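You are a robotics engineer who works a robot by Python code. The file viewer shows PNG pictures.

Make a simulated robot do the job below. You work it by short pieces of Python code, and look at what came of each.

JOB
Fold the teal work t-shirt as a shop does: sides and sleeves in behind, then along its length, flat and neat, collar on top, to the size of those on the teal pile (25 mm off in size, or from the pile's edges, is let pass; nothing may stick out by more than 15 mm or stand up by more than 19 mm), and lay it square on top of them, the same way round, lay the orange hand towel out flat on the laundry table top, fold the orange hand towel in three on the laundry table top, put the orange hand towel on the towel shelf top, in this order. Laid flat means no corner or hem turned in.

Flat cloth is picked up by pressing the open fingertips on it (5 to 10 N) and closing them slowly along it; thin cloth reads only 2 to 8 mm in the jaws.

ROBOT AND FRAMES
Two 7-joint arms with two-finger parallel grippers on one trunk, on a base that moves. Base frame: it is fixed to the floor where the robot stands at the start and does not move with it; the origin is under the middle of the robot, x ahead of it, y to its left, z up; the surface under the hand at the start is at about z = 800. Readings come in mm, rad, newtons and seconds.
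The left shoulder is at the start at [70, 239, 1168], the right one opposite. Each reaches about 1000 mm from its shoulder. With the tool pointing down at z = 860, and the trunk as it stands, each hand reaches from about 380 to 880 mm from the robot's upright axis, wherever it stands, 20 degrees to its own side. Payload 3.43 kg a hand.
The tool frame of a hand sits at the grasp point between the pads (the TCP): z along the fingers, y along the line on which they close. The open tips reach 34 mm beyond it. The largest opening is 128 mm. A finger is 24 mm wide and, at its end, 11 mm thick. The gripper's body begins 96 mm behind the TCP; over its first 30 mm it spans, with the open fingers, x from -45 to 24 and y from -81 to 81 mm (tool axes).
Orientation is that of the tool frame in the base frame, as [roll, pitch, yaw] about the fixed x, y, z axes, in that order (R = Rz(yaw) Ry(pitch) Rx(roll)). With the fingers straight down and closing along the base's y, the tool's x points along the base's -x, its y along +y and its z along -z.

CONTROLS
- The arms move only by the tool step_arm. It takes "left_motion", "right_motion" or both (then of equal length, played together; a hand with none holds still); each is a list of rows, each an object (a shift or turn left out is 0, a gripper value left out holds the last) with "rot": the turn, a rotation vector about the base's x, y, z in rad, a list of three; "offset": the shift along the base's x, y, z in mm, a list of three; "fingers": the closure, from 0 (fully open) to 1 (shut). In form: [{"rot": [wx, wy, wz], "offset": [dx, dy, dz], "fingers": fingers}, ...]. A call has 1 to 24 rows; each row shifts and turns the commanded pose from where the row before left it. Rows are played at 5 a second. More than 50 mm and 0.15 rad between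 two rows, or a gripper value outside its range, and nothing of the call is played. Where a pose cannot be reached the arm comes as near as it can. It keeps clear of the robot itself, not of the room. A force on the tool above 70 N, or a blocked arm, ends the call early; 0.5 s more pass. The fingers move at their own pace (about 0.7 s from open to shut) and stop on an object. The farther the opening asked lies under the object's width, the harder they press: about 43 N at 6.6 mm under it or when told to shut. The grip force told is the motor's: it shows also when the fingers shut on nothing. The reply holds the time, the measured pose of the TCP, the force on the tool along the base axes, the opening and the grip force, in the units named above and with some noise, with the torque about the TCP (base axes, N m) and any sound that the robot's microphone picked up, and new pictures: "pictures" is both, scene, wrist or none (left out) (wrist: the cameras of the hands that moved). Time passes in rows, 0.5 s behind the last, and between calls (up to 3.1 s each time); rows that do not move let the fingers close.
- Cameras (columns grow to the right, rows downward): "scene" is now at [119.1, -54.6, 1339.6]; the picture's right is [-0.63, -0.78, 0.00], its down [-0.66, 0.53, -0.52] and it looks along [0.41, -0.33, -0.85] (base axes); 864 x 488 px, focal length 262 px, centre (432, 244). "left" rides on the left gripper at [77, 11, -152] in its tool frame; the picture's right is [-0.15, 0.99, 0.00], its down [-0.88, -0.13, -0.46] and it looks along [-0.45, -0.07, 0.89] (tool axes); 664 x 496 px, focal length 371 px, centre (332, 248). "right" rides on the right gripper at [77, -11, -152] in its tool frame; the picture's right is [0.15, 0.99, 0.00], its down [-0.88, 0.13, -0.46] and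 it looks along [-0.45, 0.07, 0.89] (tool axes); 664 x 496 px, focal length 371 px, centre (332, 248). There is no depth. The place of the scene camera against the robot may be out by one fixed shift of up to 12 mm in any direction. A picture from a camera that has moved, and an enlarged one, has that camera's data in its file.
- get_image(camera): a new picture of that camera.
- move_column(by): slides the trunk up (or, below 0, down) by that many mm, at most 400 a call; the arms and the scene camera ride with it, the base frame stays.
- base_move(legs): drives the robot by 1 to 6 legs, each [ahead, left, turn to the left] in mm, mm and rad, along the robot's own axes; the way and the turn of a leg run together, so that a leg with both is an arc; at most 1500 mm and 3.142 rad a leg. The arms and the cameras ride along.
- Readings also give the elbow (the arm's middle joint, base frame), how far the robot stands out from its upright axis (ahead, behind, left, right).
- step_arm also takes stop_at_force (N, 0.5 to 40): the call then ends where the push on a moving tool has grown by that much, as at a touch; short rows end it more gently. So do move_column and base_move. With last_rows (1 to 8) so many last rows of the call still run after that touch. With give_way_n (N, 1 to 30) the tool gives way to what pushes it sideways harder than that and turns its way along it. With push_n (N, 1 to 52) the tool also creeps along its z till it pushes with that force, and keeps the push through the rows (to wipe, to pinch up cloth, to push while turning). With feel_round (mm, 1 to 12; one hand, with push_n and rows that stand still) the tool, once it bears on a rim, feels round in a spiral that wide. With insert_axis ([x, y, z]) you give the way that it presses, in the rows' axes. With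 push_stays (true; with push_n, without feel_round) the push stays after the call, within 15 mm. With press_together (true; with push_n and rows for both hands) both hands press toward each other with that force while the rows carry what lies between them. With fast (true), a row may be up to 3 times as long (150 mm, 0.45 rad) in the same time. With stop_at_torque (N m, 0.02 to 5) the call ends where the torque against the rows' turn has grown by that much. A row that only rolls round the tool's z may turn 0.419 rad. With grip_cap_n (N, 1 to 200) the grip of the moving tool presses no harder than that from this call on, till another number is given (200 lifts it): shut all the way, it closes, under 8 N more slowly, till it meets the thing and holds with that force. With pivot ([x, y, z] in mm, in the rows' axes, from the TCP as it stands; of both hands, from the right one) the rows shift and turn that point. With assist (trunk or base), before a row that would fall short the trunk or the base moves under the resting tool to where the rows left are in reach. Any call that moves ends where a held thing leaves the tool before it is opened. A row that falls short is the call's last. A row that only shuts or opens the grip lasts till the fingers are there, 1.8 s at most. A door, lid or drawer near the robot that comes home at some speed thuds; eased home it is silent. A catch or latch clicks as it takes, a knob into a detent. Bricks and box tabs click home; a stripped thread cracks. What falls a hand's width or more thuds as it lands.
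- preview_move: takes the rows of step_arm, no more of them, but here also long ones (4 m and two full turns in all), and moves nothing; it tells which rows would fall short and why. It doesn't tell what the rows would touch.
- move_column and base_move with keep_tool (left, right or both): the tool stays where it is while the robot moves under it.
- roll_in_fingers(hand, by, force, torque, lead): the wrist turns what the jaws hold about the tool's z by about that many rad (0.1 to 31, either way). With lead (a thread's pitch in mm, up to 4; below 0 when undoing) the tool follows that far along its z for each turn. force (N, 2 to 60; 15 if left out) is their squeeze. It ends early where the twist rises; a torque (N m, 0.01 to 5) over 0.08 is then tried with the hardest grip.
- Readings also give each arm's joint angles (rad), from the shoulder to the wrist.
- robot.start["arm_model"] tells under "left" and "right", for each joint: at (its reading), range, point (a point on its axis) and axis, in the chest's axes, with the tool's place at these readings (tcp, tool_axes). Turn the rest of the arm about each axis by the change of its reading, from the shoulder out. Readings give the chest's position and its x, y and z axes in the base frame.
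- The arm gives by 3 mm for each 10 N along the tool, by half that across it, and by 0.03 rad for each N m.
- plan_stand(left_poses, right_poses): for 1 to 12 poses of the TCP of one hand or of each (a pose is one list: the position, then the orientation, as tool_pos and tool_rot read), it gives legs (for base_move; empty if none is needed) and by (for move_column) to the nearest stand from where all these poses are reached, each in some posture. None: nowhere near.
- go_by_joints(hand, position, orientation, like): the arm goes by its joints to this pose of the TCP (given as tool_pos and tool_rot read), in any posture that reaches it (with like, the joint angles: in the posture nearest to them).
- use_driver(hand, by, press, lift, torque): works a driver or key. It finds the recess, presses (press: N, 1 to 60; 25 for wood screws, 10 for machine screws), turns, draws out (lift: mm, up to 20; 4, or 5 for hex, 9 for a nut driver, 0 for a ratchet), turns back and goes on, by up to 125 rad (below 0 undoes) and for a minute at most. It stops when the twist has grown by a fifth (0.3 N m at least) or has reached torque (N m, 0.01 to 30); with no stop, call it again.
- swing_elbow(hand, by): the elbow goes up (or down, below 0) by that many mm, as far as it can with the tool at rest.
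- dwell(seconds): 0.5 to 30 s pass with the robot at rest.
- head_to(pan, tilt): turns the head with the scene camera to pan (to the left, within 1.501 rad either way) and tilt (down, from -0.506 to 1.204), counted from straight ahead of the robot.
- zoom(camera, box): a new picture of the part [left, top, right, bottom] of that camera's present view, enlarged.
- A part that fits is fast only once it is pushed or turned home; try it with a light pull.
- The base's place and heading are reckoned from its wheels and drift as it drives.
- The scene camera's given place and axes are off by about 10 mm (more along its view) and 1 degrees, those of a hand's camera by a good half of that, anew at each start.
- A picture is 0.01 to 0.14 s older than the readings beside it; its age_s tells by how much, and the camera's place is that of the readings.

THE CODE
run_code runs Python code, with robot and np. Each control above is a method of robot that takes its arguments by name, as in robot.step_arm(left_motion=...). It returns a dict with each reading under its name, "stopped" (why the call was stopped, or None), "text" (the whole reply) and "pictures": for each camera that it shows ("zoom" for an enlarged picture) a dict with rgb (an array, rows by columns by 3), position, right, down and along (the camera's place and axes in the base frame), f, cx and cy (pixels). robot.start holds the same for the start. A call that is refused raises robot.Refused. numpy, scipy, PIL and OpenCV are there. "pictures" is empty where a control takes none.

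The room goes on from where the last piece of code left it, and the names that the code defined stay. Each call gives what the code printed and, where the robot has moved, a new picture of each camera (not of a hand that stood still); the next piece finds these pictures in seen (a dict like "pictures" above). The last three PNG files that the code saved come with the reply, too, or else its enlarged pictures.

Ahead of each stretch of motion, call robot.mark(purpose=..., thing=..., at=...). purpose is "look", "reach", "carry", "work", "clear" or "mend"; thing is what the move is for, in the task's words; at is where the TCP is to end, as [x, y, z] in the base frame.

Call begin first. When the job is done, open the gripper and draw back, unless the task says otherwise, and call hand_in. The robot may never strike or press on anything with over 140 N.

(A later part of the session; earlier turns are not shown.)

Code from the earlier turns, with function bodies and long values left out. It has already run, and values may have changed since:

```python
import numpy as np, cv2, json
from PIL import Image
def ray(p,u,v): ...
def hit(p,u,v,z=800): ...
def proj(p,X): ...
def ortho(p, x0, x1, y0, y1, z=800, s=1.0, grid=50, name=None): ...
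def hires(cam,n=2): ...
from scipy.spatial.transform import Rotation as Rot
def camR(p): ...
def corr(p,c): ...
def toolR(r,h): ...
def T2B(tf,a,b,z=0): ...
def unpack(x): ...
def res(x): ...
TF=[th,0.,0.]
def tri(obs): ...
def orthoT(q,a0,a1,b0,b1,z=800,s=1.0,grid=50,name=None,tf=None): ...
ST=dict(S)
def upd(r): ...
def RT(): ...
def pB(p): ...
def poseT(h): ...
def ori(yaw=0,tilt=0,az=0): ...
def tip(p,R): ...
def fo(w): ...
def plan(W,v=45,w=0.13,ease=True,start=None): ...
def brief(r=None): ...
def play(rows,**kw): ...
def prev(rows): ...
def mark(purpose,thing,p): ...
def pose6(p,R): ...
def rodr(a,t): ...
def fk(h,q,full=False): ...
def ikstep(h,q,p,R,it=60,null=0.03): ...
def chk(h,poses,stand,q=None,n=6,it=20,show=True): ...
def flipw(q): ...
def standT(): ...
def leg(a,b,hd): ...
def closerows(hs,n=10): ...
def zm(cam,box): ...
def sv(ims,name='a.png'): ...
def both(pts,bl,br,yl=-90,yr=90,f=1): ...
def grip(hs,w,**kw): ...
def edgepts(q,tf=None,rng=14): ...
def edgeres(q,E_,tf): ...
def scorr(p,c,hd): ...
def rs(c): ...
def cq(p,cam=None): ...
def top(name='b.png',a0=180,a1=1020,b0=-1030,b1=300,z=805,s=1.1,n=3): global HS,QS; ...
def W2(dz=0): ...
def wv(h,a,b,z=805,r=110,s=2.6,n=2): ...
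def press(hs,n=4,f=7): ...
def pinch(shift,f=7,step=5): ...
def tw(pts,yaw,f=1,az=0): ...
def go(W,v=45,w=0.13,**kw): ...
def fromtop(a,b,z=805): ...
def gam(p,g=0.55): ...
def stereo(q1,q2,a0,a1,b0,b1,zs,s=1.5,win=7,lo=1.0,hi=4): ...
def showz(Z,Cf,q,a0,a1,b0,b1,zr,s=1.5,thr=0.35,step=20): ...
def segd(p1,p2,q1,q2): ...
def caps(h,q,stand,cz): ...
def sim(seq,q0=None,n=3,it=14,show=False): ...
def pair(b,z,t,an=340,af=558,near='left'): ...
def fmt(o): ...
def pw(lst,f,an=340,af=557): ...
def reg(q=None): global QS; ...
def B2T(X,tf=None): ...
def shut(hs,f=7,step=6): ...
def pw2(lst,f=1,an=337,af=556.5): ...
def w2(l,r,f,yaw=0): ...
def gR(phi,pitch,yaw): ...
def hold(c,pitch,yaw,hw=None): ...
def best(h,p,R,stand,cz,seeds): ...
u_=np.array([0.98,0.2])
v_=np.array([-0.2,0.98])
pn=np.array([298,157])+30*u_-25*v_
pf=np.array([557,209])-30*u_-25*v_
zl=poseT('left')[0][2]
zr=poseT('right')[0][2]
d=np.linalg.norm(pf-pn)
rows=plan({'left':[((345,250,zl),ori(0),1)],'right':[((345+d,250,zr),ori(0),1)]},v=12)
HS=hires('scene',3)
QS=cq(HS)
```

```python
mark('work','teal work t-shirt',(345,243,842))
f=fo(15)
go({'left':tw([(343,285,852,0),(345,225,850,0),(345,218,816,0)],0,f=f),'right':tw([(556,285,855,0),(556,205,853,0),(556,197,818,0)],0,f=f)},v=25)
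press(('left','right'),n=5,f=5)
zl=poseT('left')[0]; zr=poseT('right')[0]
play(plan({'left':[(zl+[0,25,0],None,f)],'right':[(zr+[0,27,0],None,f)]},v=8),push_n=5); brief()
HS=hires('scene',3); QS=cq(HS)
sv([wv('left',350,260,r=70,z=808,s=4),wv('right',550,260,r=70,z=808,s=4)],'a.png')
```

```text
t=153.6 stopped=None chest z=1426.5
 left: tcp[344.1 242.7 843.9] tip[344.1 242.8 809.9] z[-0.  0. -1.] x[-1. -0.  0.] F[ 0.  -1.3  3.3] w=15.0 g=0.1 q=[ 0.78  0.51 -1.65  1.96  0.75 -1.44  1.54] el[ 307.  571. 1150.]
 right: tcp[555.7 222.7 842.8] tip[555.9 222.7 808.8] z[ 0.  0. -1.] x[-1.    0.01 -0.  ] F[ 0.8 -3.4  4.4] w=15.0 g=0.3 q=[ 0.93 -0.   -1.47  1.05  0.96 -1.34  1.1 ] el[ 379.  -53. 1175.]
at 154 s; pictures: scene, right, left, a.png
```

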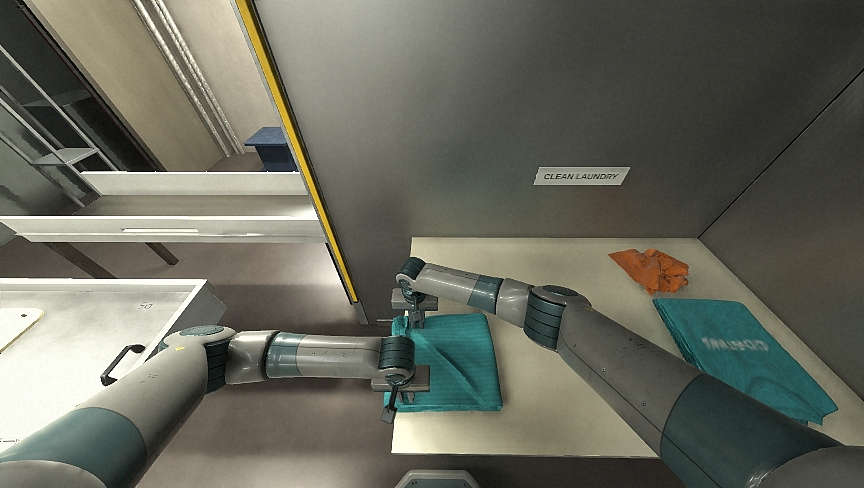

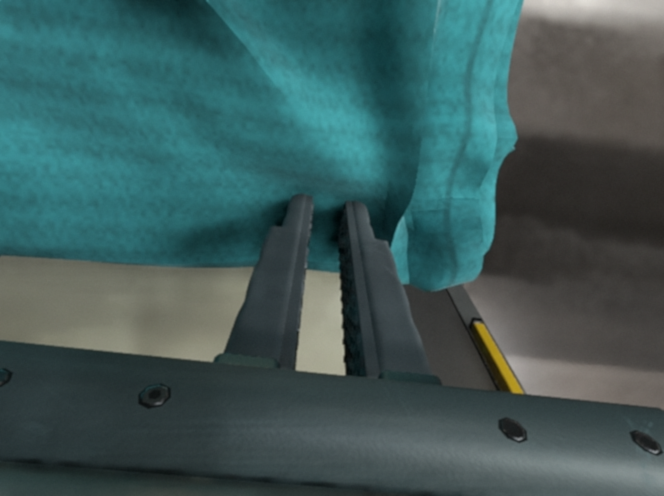

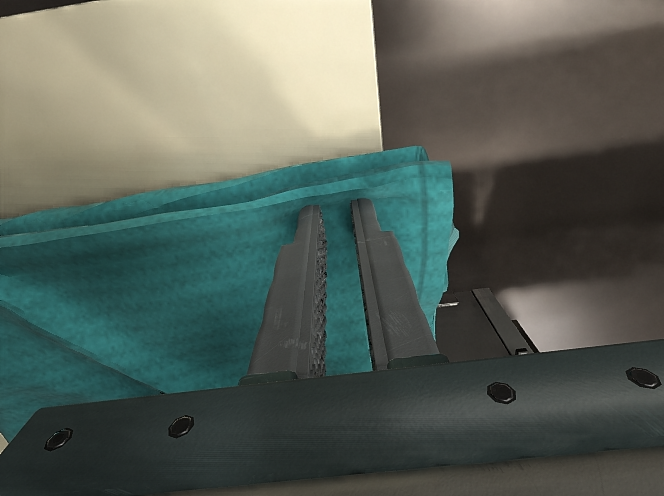

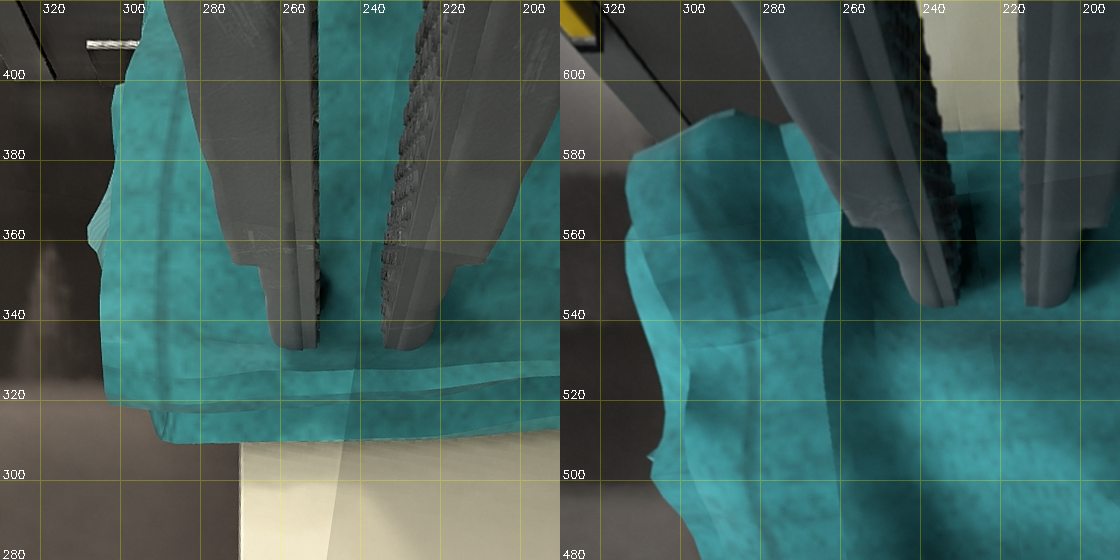

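```python
qs=cq(seen['scene'],'scene')
print([B2T(hit(qs,u,v,842)).round() for u,v in[(205,280),(75,402),(0,470)]])
mark('reach','teal work t-shirt',(330,310,810))
go({'left':tw([(344,243,850,0),(335,305,895,0)],0,f=fo(60)),'right':tw([(556,223,855,0),(556,290,895,0)],0,f=fo(60))},v=30); brief()
HS=hires('scene',3); QS=cq(HS); orthoT(QS,250,680,-100,400,z=810,s=1.8,name='b.png')
sv([zm('left',[140,130,380,310]),zm('right',[140,100,380,280])],'a.png')
```

```text
[array([ 710., 1008.,  842.]), array([ 315., 1099.,  842.]), array([ 181., 1136.,  842.])]
t=155.6 stopped=None chest z=1426.8
 left: tcp[335.3 304.8 928.2] tip[335.2 304.8 894.2] z[-0.  0. -1.] x[-1.  0.  0.] F[-0.3 -0.5 -0.5] w=60.0 g=0.1 q=[ 0.87  0.69 -1.6   2.22  0.85 -1.53  1.55] el[ 302.  639. 1201.]
 right: tcp[555.9 290.4 926.2] tip[556.  290.4 892.2] z[ 0.  0. -1.] x[-1.  0. -0.] F[ 0.1 -0.7 -1.1] w=60.2 g=0.1 q=[ 1.03 -0.11 -1.44  1.08  1.   -1.48  1.18] el[ 397.   -8. 1213.]
at 156 s; pictures: scene, right, left, b.png, a.png
```

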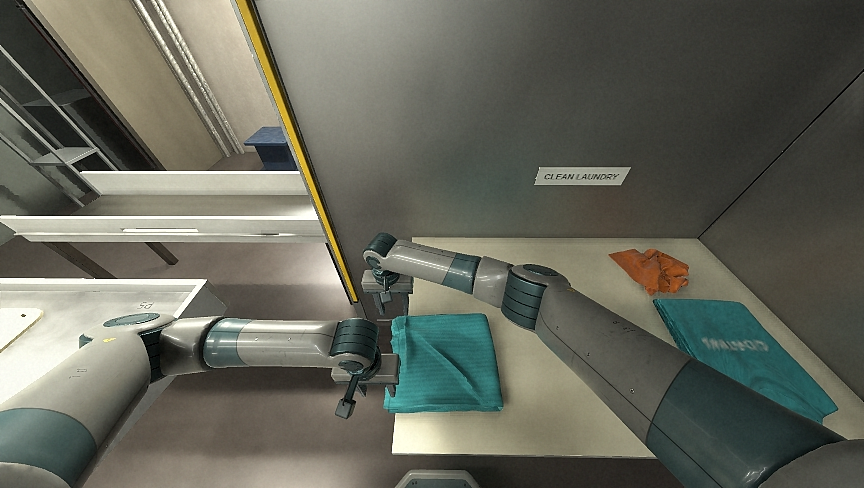

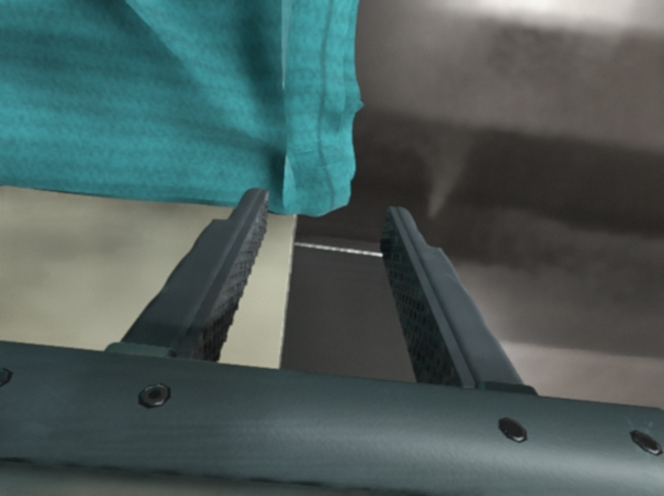

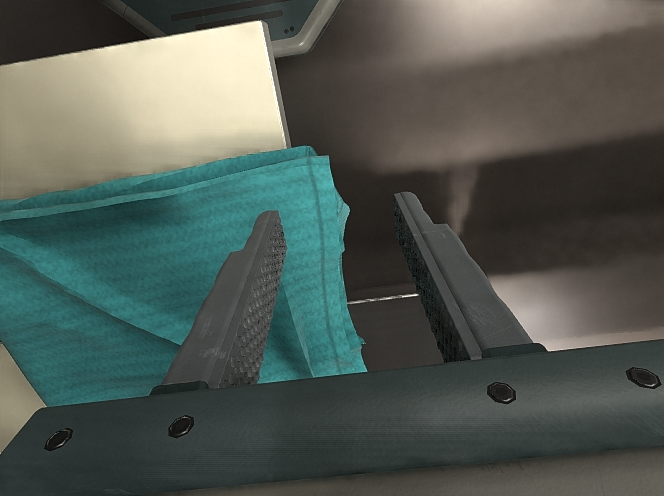

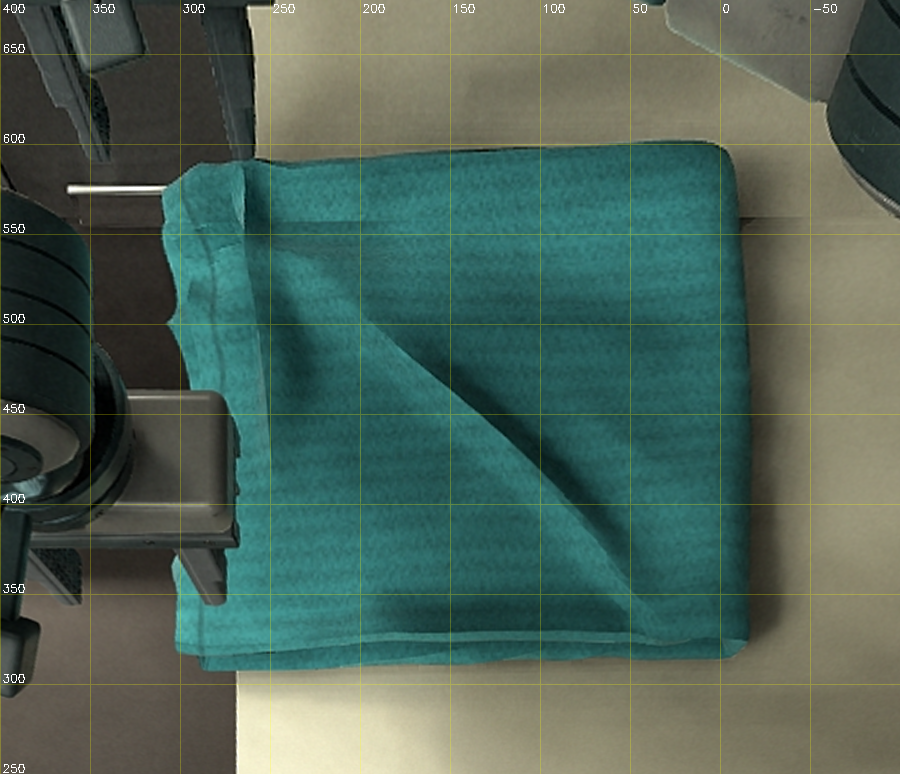

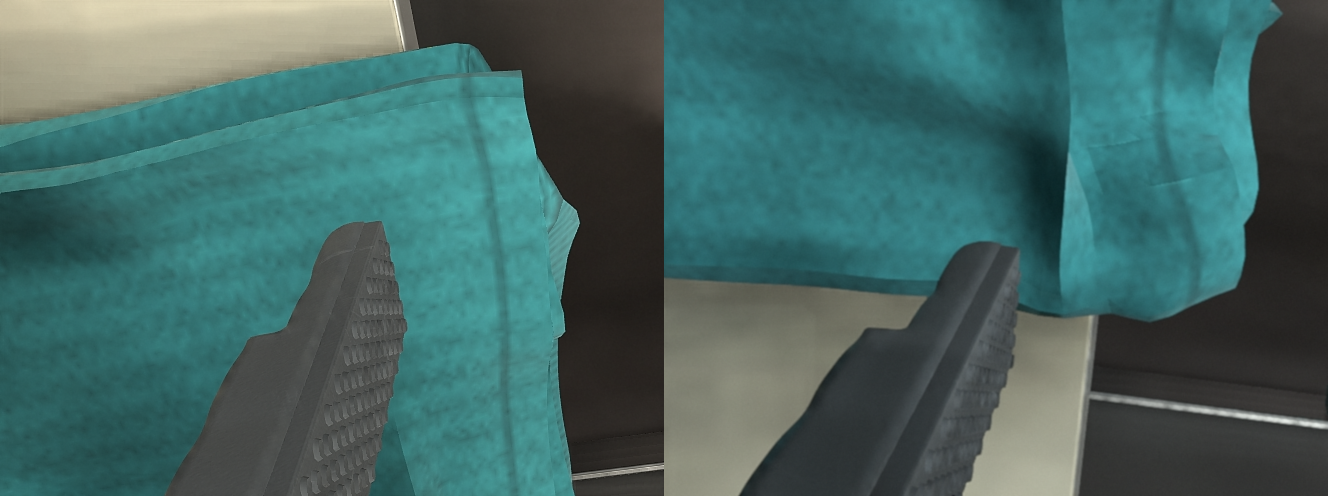

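```python
r=upd(robot.base_move(legs=[leg(-40,550,0)],keep_tool='both')); print(r['stopped'],standT()); brief()
PH={'left':35,'right':30}
def gw(h,pts,f): return [(tip((a,b,z),gR(PH[h],p,y)),gR(PH[h],p,y),f) for a,b,z,p,y in pts]
f=fo(76)
W={'left':gw('left',[(310,355,860,50,0),(303,345,808,12,0)],f),'right':gw('right',[(545,355,860,50,0),(540,345,808,12,0)],f)}
go(W,v=35); brief()
```

```text
stopped in leg 1: the robot was blocked (the scanner: something stands in the base's way); the commanded pose is now the measured one [-37.603 230.7    -0.   ]
t=160.1 stopped=stopped in leg 1: the robot was blocked (the scanner: something stands in the base's way); the commanded pose is now the measured one chest z=1426.3
 left: tcp[335.2 306.3 928.1] tip[335.1 306.3 894.1] z[-0.  0. -1.] x[-1.  0.  0.] F[0.  0.3 0.3] w=60.0 g=0.0 q=[ 0.87  0.49 -1.6   2.15  0.86 -1.61  1.65] el[ 334.  643. 1174.]
 right: tcp[555.9 290.9 926.5] tip[556.  291.  892.5] z[ 0.  0. -1.] x[-1.  0. -0.] F[ 0.3 -0.2 -1.3] w=60.2 g=0.0 q=[ 1.01  0.08 -1.41  1.29  1.   -1.51  1.18] el[ 399.  -11. 1203.]
NOT PLAYED: right hand would fall short: row 7, 8, 9, 10, 11, 12, 13, 14 (row 7: the arm would meet the robot's body; short by 6.0 mm and 0.07 rad; no clear posture reaches the last pose from here; it does with the base 318.0 mm ahead and 318.0 to the left; with assist the robot looks for a place from which the rows are in reach)
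t=160.1 stopped=stopped in leg 1: the robot was blocked (the scanner: something stands in the base's way); the commanded pose is now the measured one chest z=1426.3
 left: tcp[335.2 306.3 928.1] tip[335.1 306.3 894.1] z[-0.  0. -1.] x[-1.  0.  0.] F[0.  0.3 0.3] w=60.0 g=0.0 q=[ 0.87  0.49 -1.6   2.15  0.86 -1.61  1.65] el[ 334.  643. 1174.]
 right: tcp[555.9 290.9 926.5] tip[556.  291.  892.5] z[ 0.  0. -1.] x[-1.  0. -0.] F[ 0.3 -0.2 -1.3] w=60.2 g=0.0 q=[ 1.01  0.08 -1.41  1.29  1.   -1.51  1.18] el[ 399.  -11. 1203.]
at 160 s; pictures: scene
```

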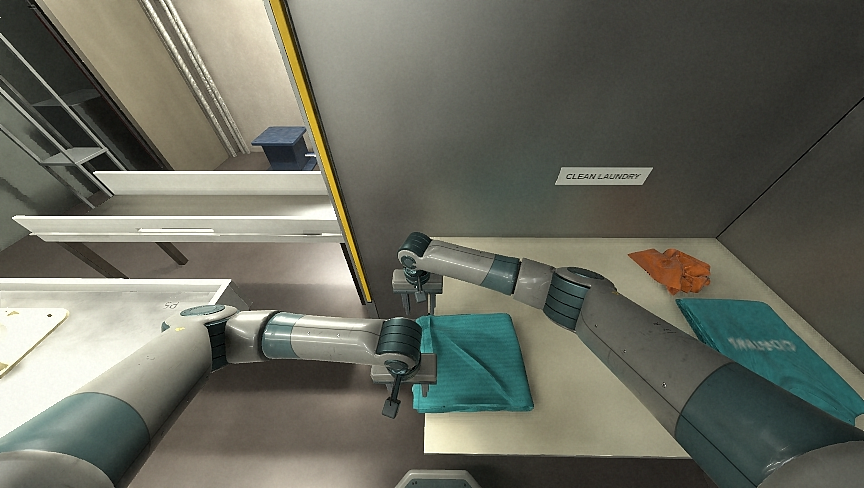

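```python
mark('look','floor left of the laundry table',poseT('left')[0])
r=upd(robot.head_to(pan=1.2,tilt=1.15)); print(ST['stands out'])
Image.fromarray(hires('scene',2)['rgb']).save('a.png')
```

```text
[640.0, 300.0, 480.0, 310.0]
at 162 s; pictures: scene, a.png
```

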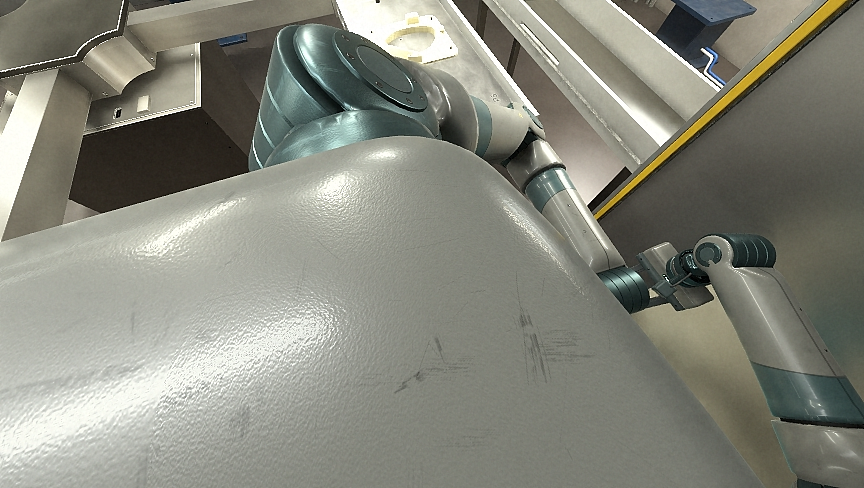

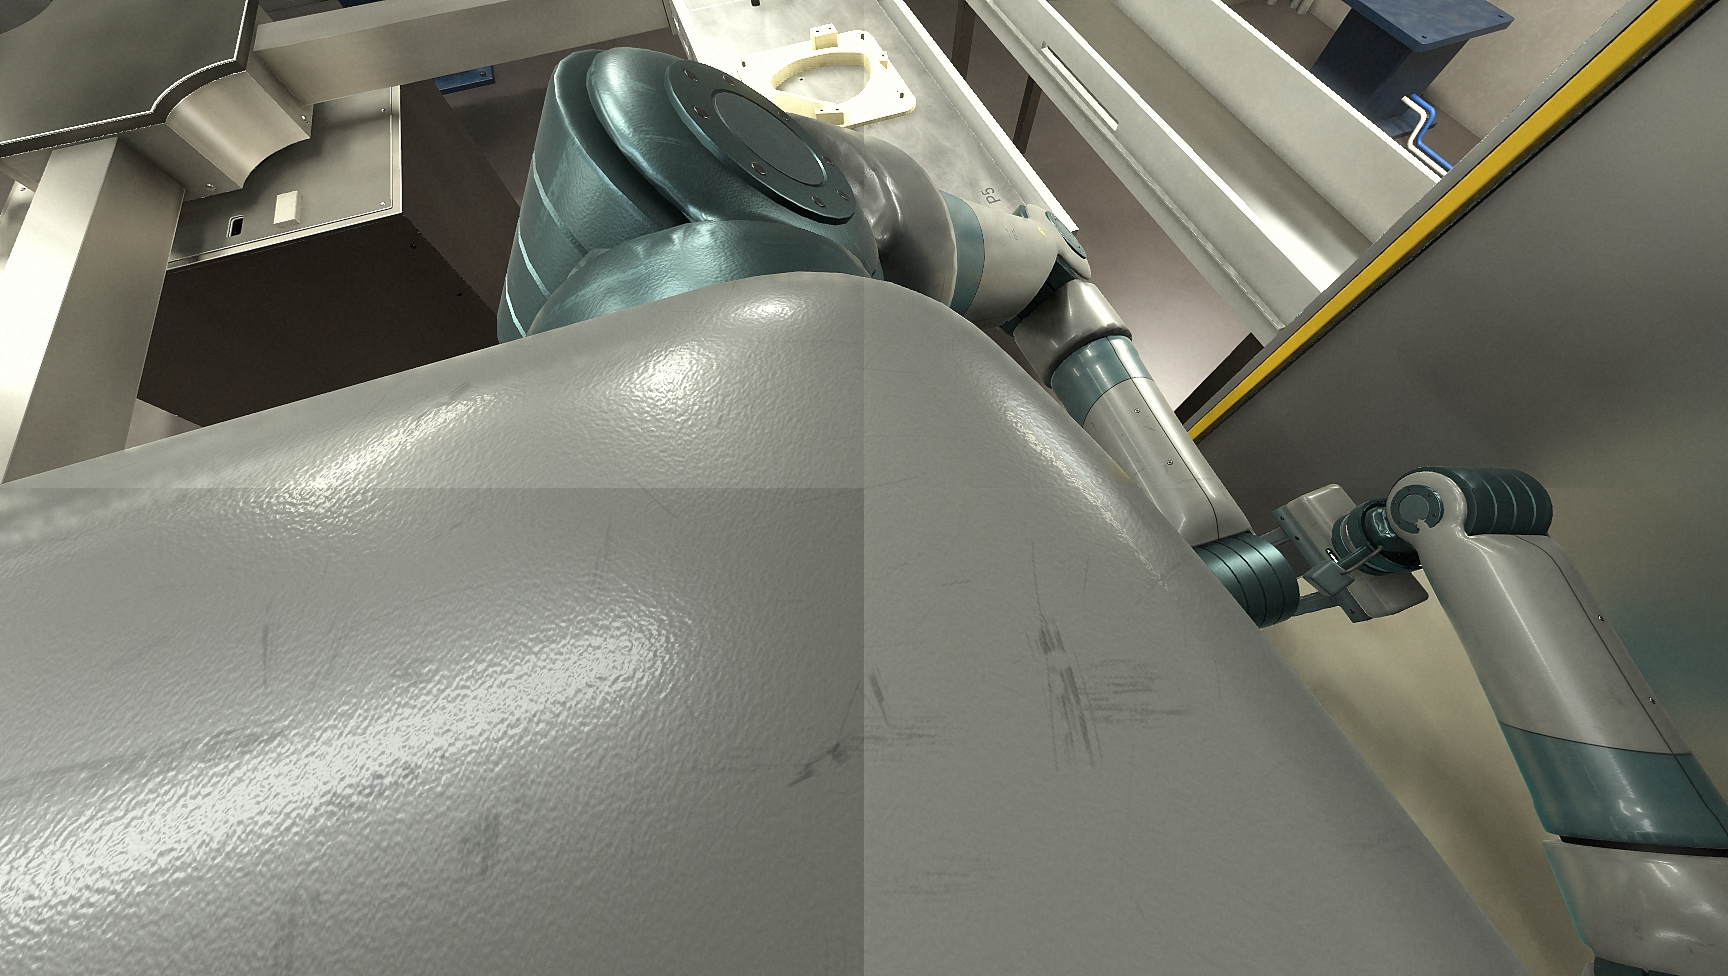

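```python
qh=cq(hires('scene',2))
print(B2T(qh['position']))
for n,uv,zs in [('tray corner',(1078,228),(842,)),('arm1 hub',(258,50),(842,900)),('arm1 end',(665,0),(842,900)),('arm2 hub',(120,140),(842,900)),('arm2 on',(0,385),(842,900)),('arm2 low',(185,190),(760,820)),('arm2 low on',(125,447),(760,820)),('box top',(402,212),(600,700)),('box floor',(197,425),(0,)),('box floor2',(140,398),(0,))]:
    print(n,[B2T(hit(qh,*uv,z)).round().tolist() for z in zs])
orthoT(qh,-1200,1000,200,2400,z=842,s=0.4,grid=200,name='a.png')
Image.fromarray(gam(hires('left',1),0.7)).save('b.png')
```

```text
[  40.717  315.452 1569.747]
tray corner [[725.0, 990.0, 842.0]]
arm1 hub [[-849.0, 2283.0, 842.0], [-778.0, 2127.0, 900.0]]
arm1 end [[148.0, 2122.0, 842.0], [140.0, 1978.0, 900.0]]
arm2 hub [[-1109.0, 2011.0, 842.0], [-1017.0, 1876.0, 900.0]]
arm2 on [[-1174.0, 1333.0, 842.0], [-1077.0, 1252.0, 900.0]]
arm2 low [[-1056.0, 1934.0, 760.0], [-975.0, 1814.0, 820.0]]
arm2 low on [[-1056.0, 1206.0, 760.0], [-975.0, 1140.0, 820.0]]
box top [[-700.0, 1933.0, 600.0], [-623.0, 1766.0, 700.0]]
box floor [[-1858.0, 2050.0, 0.0]]
box floor2 [[-2073.0, 2254.0, 0.0]]
at 162 s; pictures: a.png, b.png
```

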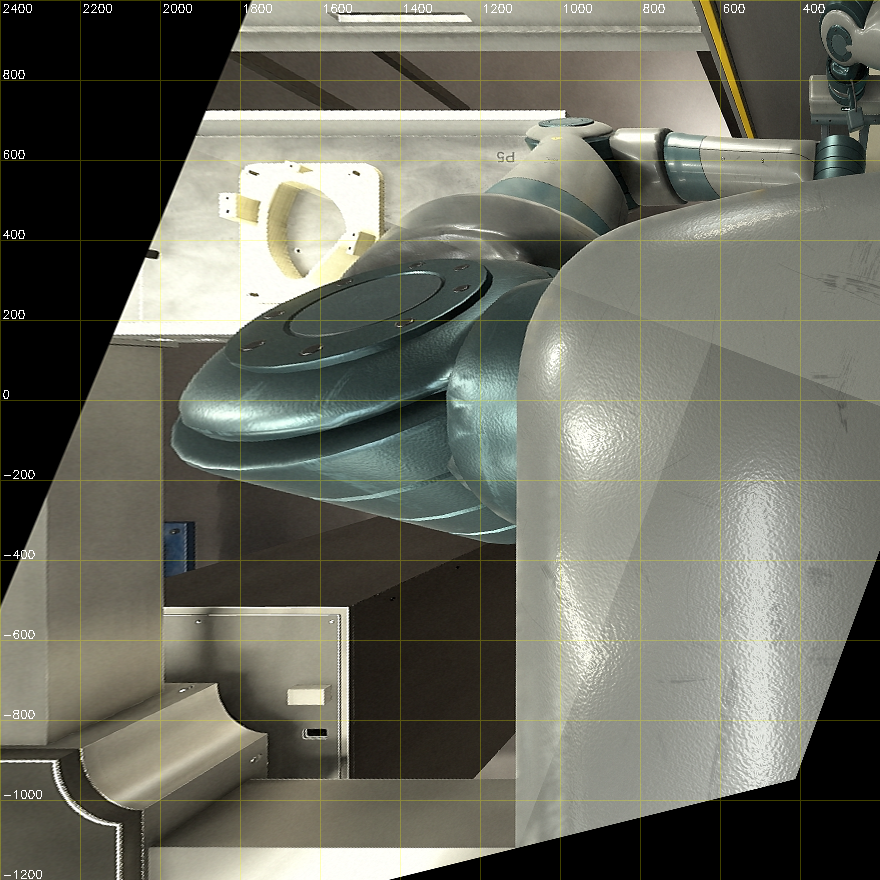

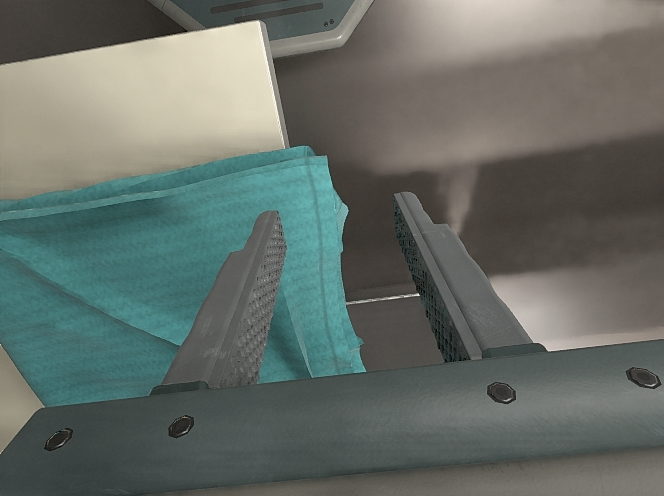

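```python
r=upd(robot.head_to(pan=0.0,tilt=1.18))
qh=cq(hires('scene',2)); Image.fromarray(qh['rgb']).save('a.png')
orthoT(qh,-400,900,-100,1400,z=842,s=0.55,grid=100,name='b.png');
```

```text
at 164 s; pictures: scene, a.png, b.png
```

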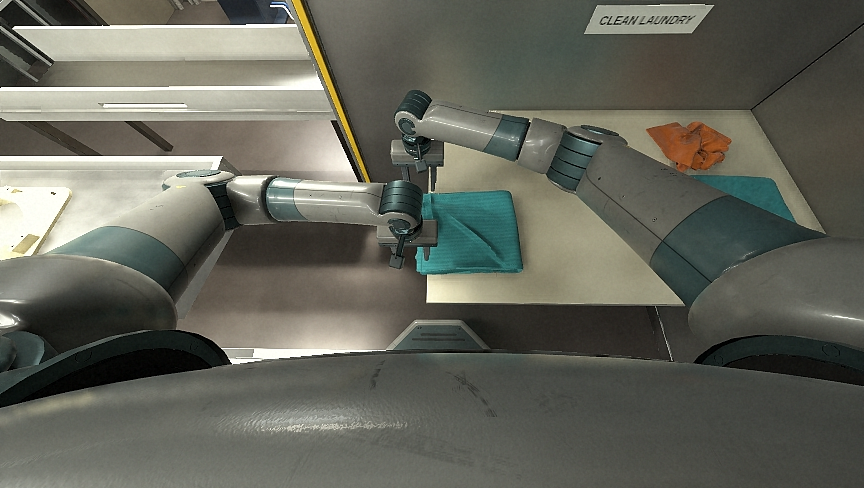

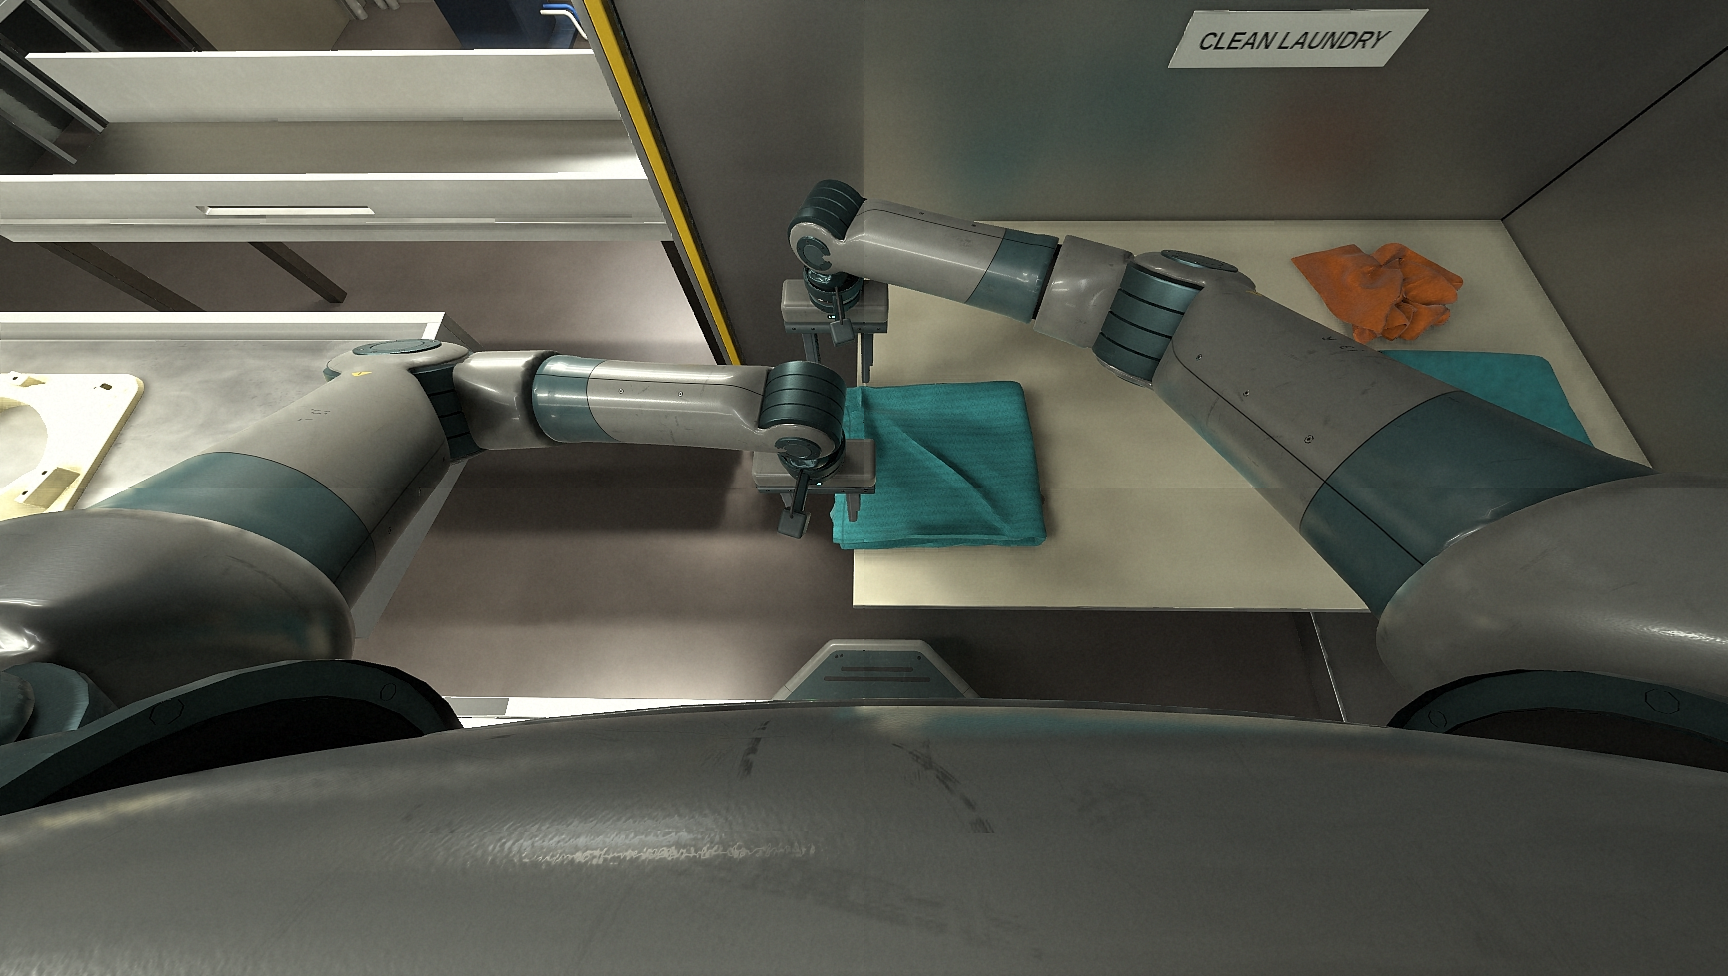

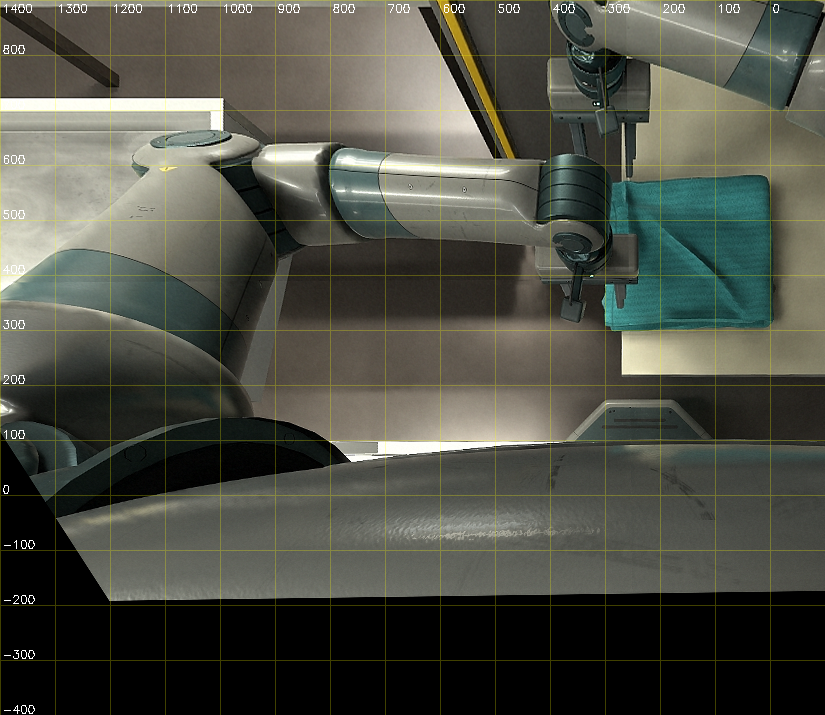

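```python
import io,contextlib
def emul(W,stand,cz):
    s=standT(); Rz=Rot.from_euler('z',s[2]-stand[2]).as_matrix(); dz=ST['chest position'][2]-cz
    return {h:[(Rz@(np.array(p,float)-[stand[0],stand[1],0])+[s[0],s[1],dz],Rz@R,f) for p,R,f in ws] for h,ws in W.items()}
def pv(W):
    with contextlib.redirect_stdout(io.StringIO()): r=prev(plan(W))
    return r['text']
def toseq(W,st,cz): return [(st,cz,{h:W[h][i][:2] for h in W}) for i in range(len(W['left']))]
for phr in(40,50):
  for hd in(0,0.3,0.55):
    for cz in(1427,1330):
        PH={'left':28,'right':phr}; f=0.4; st=(-38,230,hd)
        W={'left':gw('left',[(320,330,880,60,0),(315,320,808,15,0),(335,282,805,15,0)],f),'right':gw('right',[(550,320,880,60,0),(535,315,808,15,0),(565,282,805,15,0)],f)}
        print(phr,hd,cz,fmt(sim(toseq(W,st,cz))[0]),'|',pv(emul(W,st,cz))[:170].replace('\n',' '))
```

```text
40 0 1427 [(0, 0.2, 'l4', 33), (264, 0.0, 'r2', 11), (222, 0.0, 'r2', 12)] | right hand would fall short: row 10, 11, 12, 13, 14 (row 10: the arm would meet the robot's body; short by 7.0 mm and 0.052 rad; no clear posture reaches the last pose fr
40 0 1330 [(32, 0.0, 'l4', 33), (117, 0.0, 'r2', 10), (111, 0.0, 'r2', 17)] | left hand would fall short: row 6, 7, 8 (row 6: joint 4 at its end (1 is at the shoulder); short by 10.0 mm and 0.105 rad; another posture of the arm reaches the last pos
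40 0.3 1427 [(0, 0.14, 'r6', 37), (95, 0.0, 'r2', 20), (30, 0.0, 'r2', 4)] | right hand would fall short: row 13, 14 (row 13: the arm would meet the robot's body; short by 6.0 mm and 0.052 rad; the last pose is in reach with the trunk moved by -15
40 0.3 1330 [(0, 0.09, 'l4', 37), (38, 0.0, 'r6', 19), (40, 0.0, 'r6', 26)] | every row is in reach
40 0.55 1427 [(0, 0.11, 'r6', 37), (0, 0.03, 'r6', 14), (0, 0.03, 'r6', 18)] | every row is in reach
40 0.55 1330 [(0, 0.14, 'r6', 37), (7, 0.0, 'r6', 27), (6, 0.0, 'r6', 39)] | every row is in reach
50 0 1427 [(0, 0.2, 'l4', -10), (199, 0.0, 'r2', -32), (157, 0.0, 'r2', -15)] | right hand would fall short: row 12, 13, 14, 15 (row 12: the arm would meet the robot's body; short by 18.0 mm and 0.122 rad; no clear posture reaches the last pose from 
50 0 1330 [(32, 0.0, 'l4', -2), (26, 0.0, 'r2', -22), (0, 0.01, 'r2', -41)] | left hand would fall short: row 6, 7, 8, 9 (row 6: joint 4 at its end (1 is at the shoulder); short by 5.0 mm and 0.035 rad; another posture of the arm reaches the last p
50 0.3 1427 [(0, 0.07, 'r6', 2), (11, 0.0, 'r2', -32), (0, 0.11, 'r2', -30)] | right hand would fall short: row 15 (row 15: the arm would meet the robot's body; short by 7.0 mm and 0.087 rad; the last pose is in reach with the trunk moved by -400.0 
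50 0.3 1330 [(0, 0.04, 'r6', 2), (48, 0.0, 'r6', -10), (48, 0.0, 'r6', -6)] | every row is in reach
50 0.55 1427 [(2, 0.0, 'r6', 2), (9, 0.0, 'r6', -13), (0, 0.07, 'r6', -17)] | every row is in reach
50 0.55 1330 [(0, 0.02, 'r6', 2), (8, 0.0, 'r6', -7), (9, 0.0, 'r6', 4)] | every row is in reach
at 164 s; pictures: scene
```

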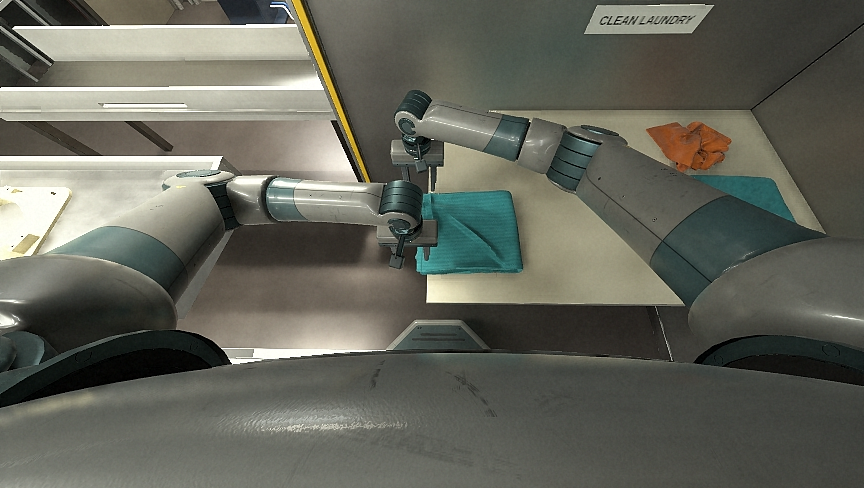

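```python
PH={'left':33,'right':40}; HW=115
def hw_(lst,f=1):
    W={'left':[],'right':[]}
    for c,p,y in lst:
        for h,(P_,R) in hold(c,p,y).items(): W[h].append((P_,R,f))
    return W
for st in[(-45,215,0.55),(-60,215,0.7),(-45,215,0.45)]:
  for cz in(1427,):
    Rz=Rot.from_euler('z',st[2]); cc=Rz.apply([600,30,0])+[st[0],st[1],1215]
    W=hw_([((445,335,880),60,0),((450,325,808),15,0),((450,281,805),15,0),((450,275,900),40,0),((452,250,1060),70,0),((455,260,1190),88,0),(cc,92,np.degrees(st[2])-63)])
    print(st,cz,fmt(sim(toseq(W,st,cz))[0]),'|',pv(emul(W,st,cz))[:400].replace('\n',' '))
```

```text
(-45, 215, 0.55) 1427 [(0, 0.14, 'r6', 44), (13, 0.07, 'r4', 18), (139, 0.0, 'r2', 30), (816, 0.0, 'r6', 167), (576, 0.0, 'r4', 53), (1638, 0.0, 'r1', 111), (659, 0.0, 'r4', 293)] | right hand would fall short: row 10 (row 10: the arm is stretched; short by 4.0 mm and 0.035 rad; another posture of the arm reaches the last pose; with assist the robot looks for a place from which the rows are in reach)
(-60, 215, 0.7) 1427 [(0, 0.14, 'r6', 44), (0, 0.13, 'r6', 30), (1, 0.0, 'r6', 38), (0, 0.05, 'r6', 44), (0, 0.09, 'r6', 44), (0, 0.01, 'r4', 44), (0, 0.29, 'l4', 44)] | every row is in reach
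(-45, 215, 0.45) 1427 [(0, 0.15, 'r6', 44), (28, 0.13, 'r2', 21), (7, 0.16, 'r2', 18), (0, 0.25, 'r6', -33), (0, 0.1, 'l4', -44), (11, 0.0, 'r2', -53), (101, 0.0, 'r2', 90)] | left hand would fall short: row 20 (row 20: joint 4 at its end (1 is at the shoulder); short by 34.0 mm and 0.07 rad; another posture of the arm reaches the last pose; with assist the robot looks for a place from which the rows are in reach) right hand would fall short: row 9, 10 (row 9: the arm is stretched; short by 10.0 mm and 0.105 rad; another posture of the arm reaches the last pose; with as
at 164 s; pictures: scene
```

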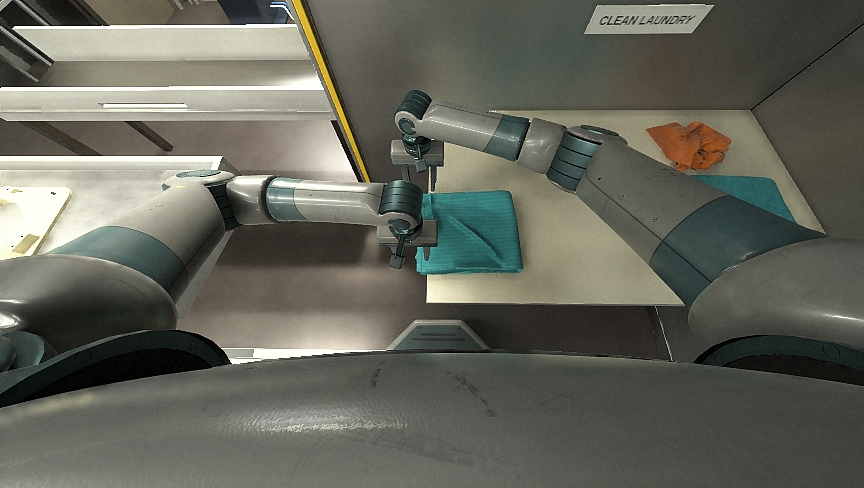

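```python
mark('reach','teal work t-shirt',(330,310,810))
r=upd(robot.base_move(legs=[leg(-48,220,0.7)],keep_tool='both')); print(r['stopped'],standT())
if not r['stopped']:
    upd(robot.head_to(pan=-0.6,tilt=1.0))
    f=fo(76)
    W={'left':gw('left',[(330,335,875,55,0),(333,328,810,15,0)],f),'right':gw('right',[(556,330,880,55,0),(563,330,810,15,0)],f)}
    go(W,v=30,w=0.11)
brief()
```

```text
None [-49.986 215.348   0.688]
t=175.4 stopped=None chest z=1426.7
 left: tcp[314.4 356.4 817.3] tip[333.  328.8 810.1] z[ 0.55 -0.81 -0.21] x[-0.84 -0.53 -0.14] F[-2.3 -1.3  2.4] w=75.9 g=0.0 q=[ 0.88  0.22 -2.28  1.28  0.87  0.65  1.42] el[  51.  700. 1139.]
 right: tcp[540.5 356.2 816.3] tip[562.4 331.1 809.6] z[ 0.64 -0.74 -0.2 ] x[-0.76 -0.62 -0.17] F[ 4.1 -0.1  1.6] w=76.2 g=0.0 q=[ 0.83 -0.06 -2.15  0.56  0.75 -1.9   1.29] el[ 356.  314. 1125.]
at 175 s; pictures: scene, right, left
```

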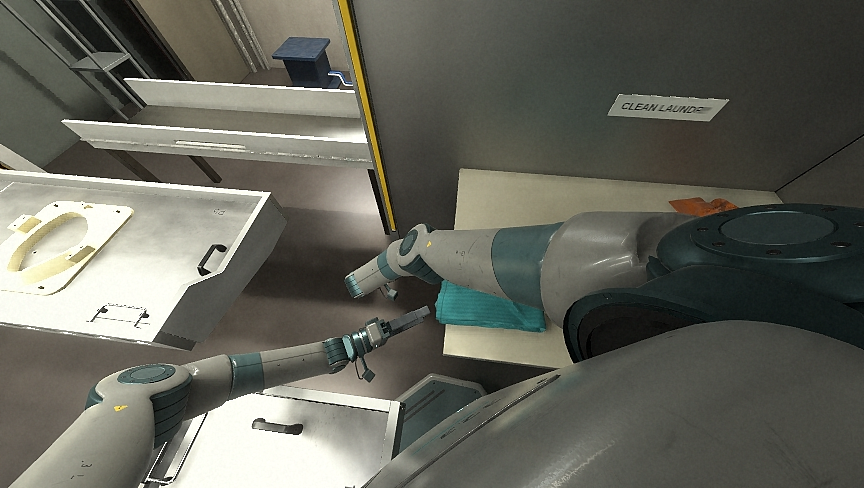

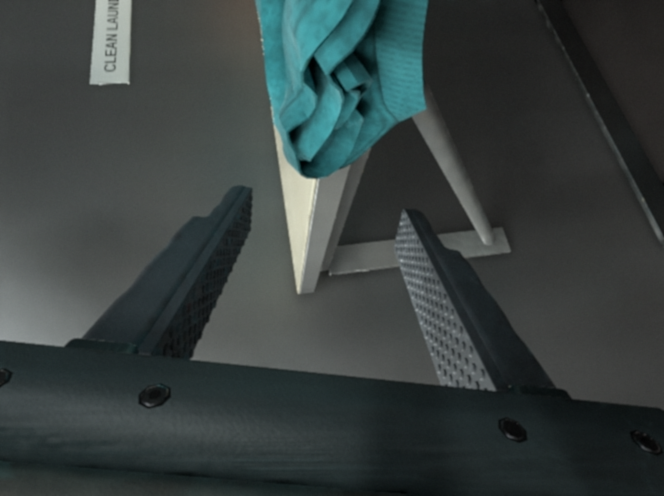

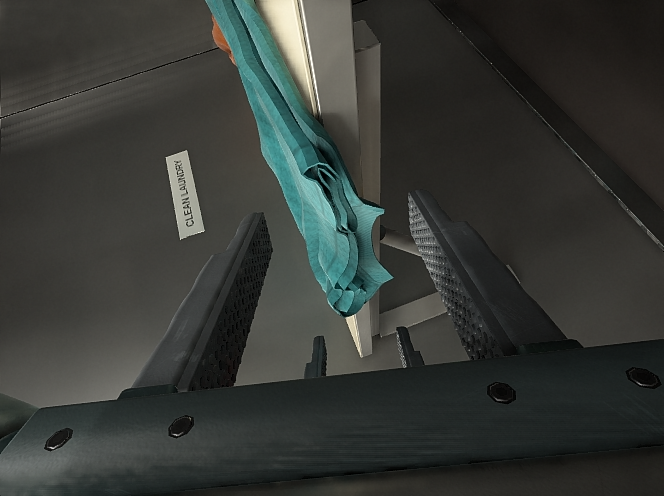

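```python
HS=hires('scene',3); QS=cq(HS); tf=reg(QS)
def ov(p,cam,lines,tf=None):
    q=cq(p,cam); im=gam(p,0.8).copy()
    for pts_,col in lines:
        uv=proj(q,np.array([T2B(TF if tf is None else tf,*x) for x in pts_]))
        cv2.polylines(im,[np.round(uv-.5).astype(np.int32)],False,col,1,cv2.LINE_AA)
    return im
edge=[([(225,270,800),(982,270,800)],(255,0,0)),([(225,270,800),(225,100,800)],(255,0,0)),([(225,270,800),(225,270,770)],(255,0,0))]
def sect(a): return [([(a,b,760),(a,b,835)],(255,255,0)) for b in(270,290,310)]+[([(a,260,z),(a,310,z)],(255,255,0)) for z in(780,800,820)]
zl=zm('left',[220,0,460,370]); zl2=zm('left',[270,120,420,260]); zr=zm('right',[230,40,450,310])
sv([ov(zl,'left',edge,tf),ov(zl2,'left',sect(325),tf),ov(zr,'right',edge+sect(575),tf)],'a.png')
sv([gam(zl2,0.8),gam(zm('right',[250,40,430,190]),0.8),gam(zm('left',[300,240,410,330]),0.8)],'b.png')
```

```text
reg [ 0.131 -5.2    0.469] {'front': (11, -1.2), 'back': (39, 0.2), 'left': (19, -0.8), 'right': (3, -0.4)}
at 175 s; pictures: a.png, b.png
```

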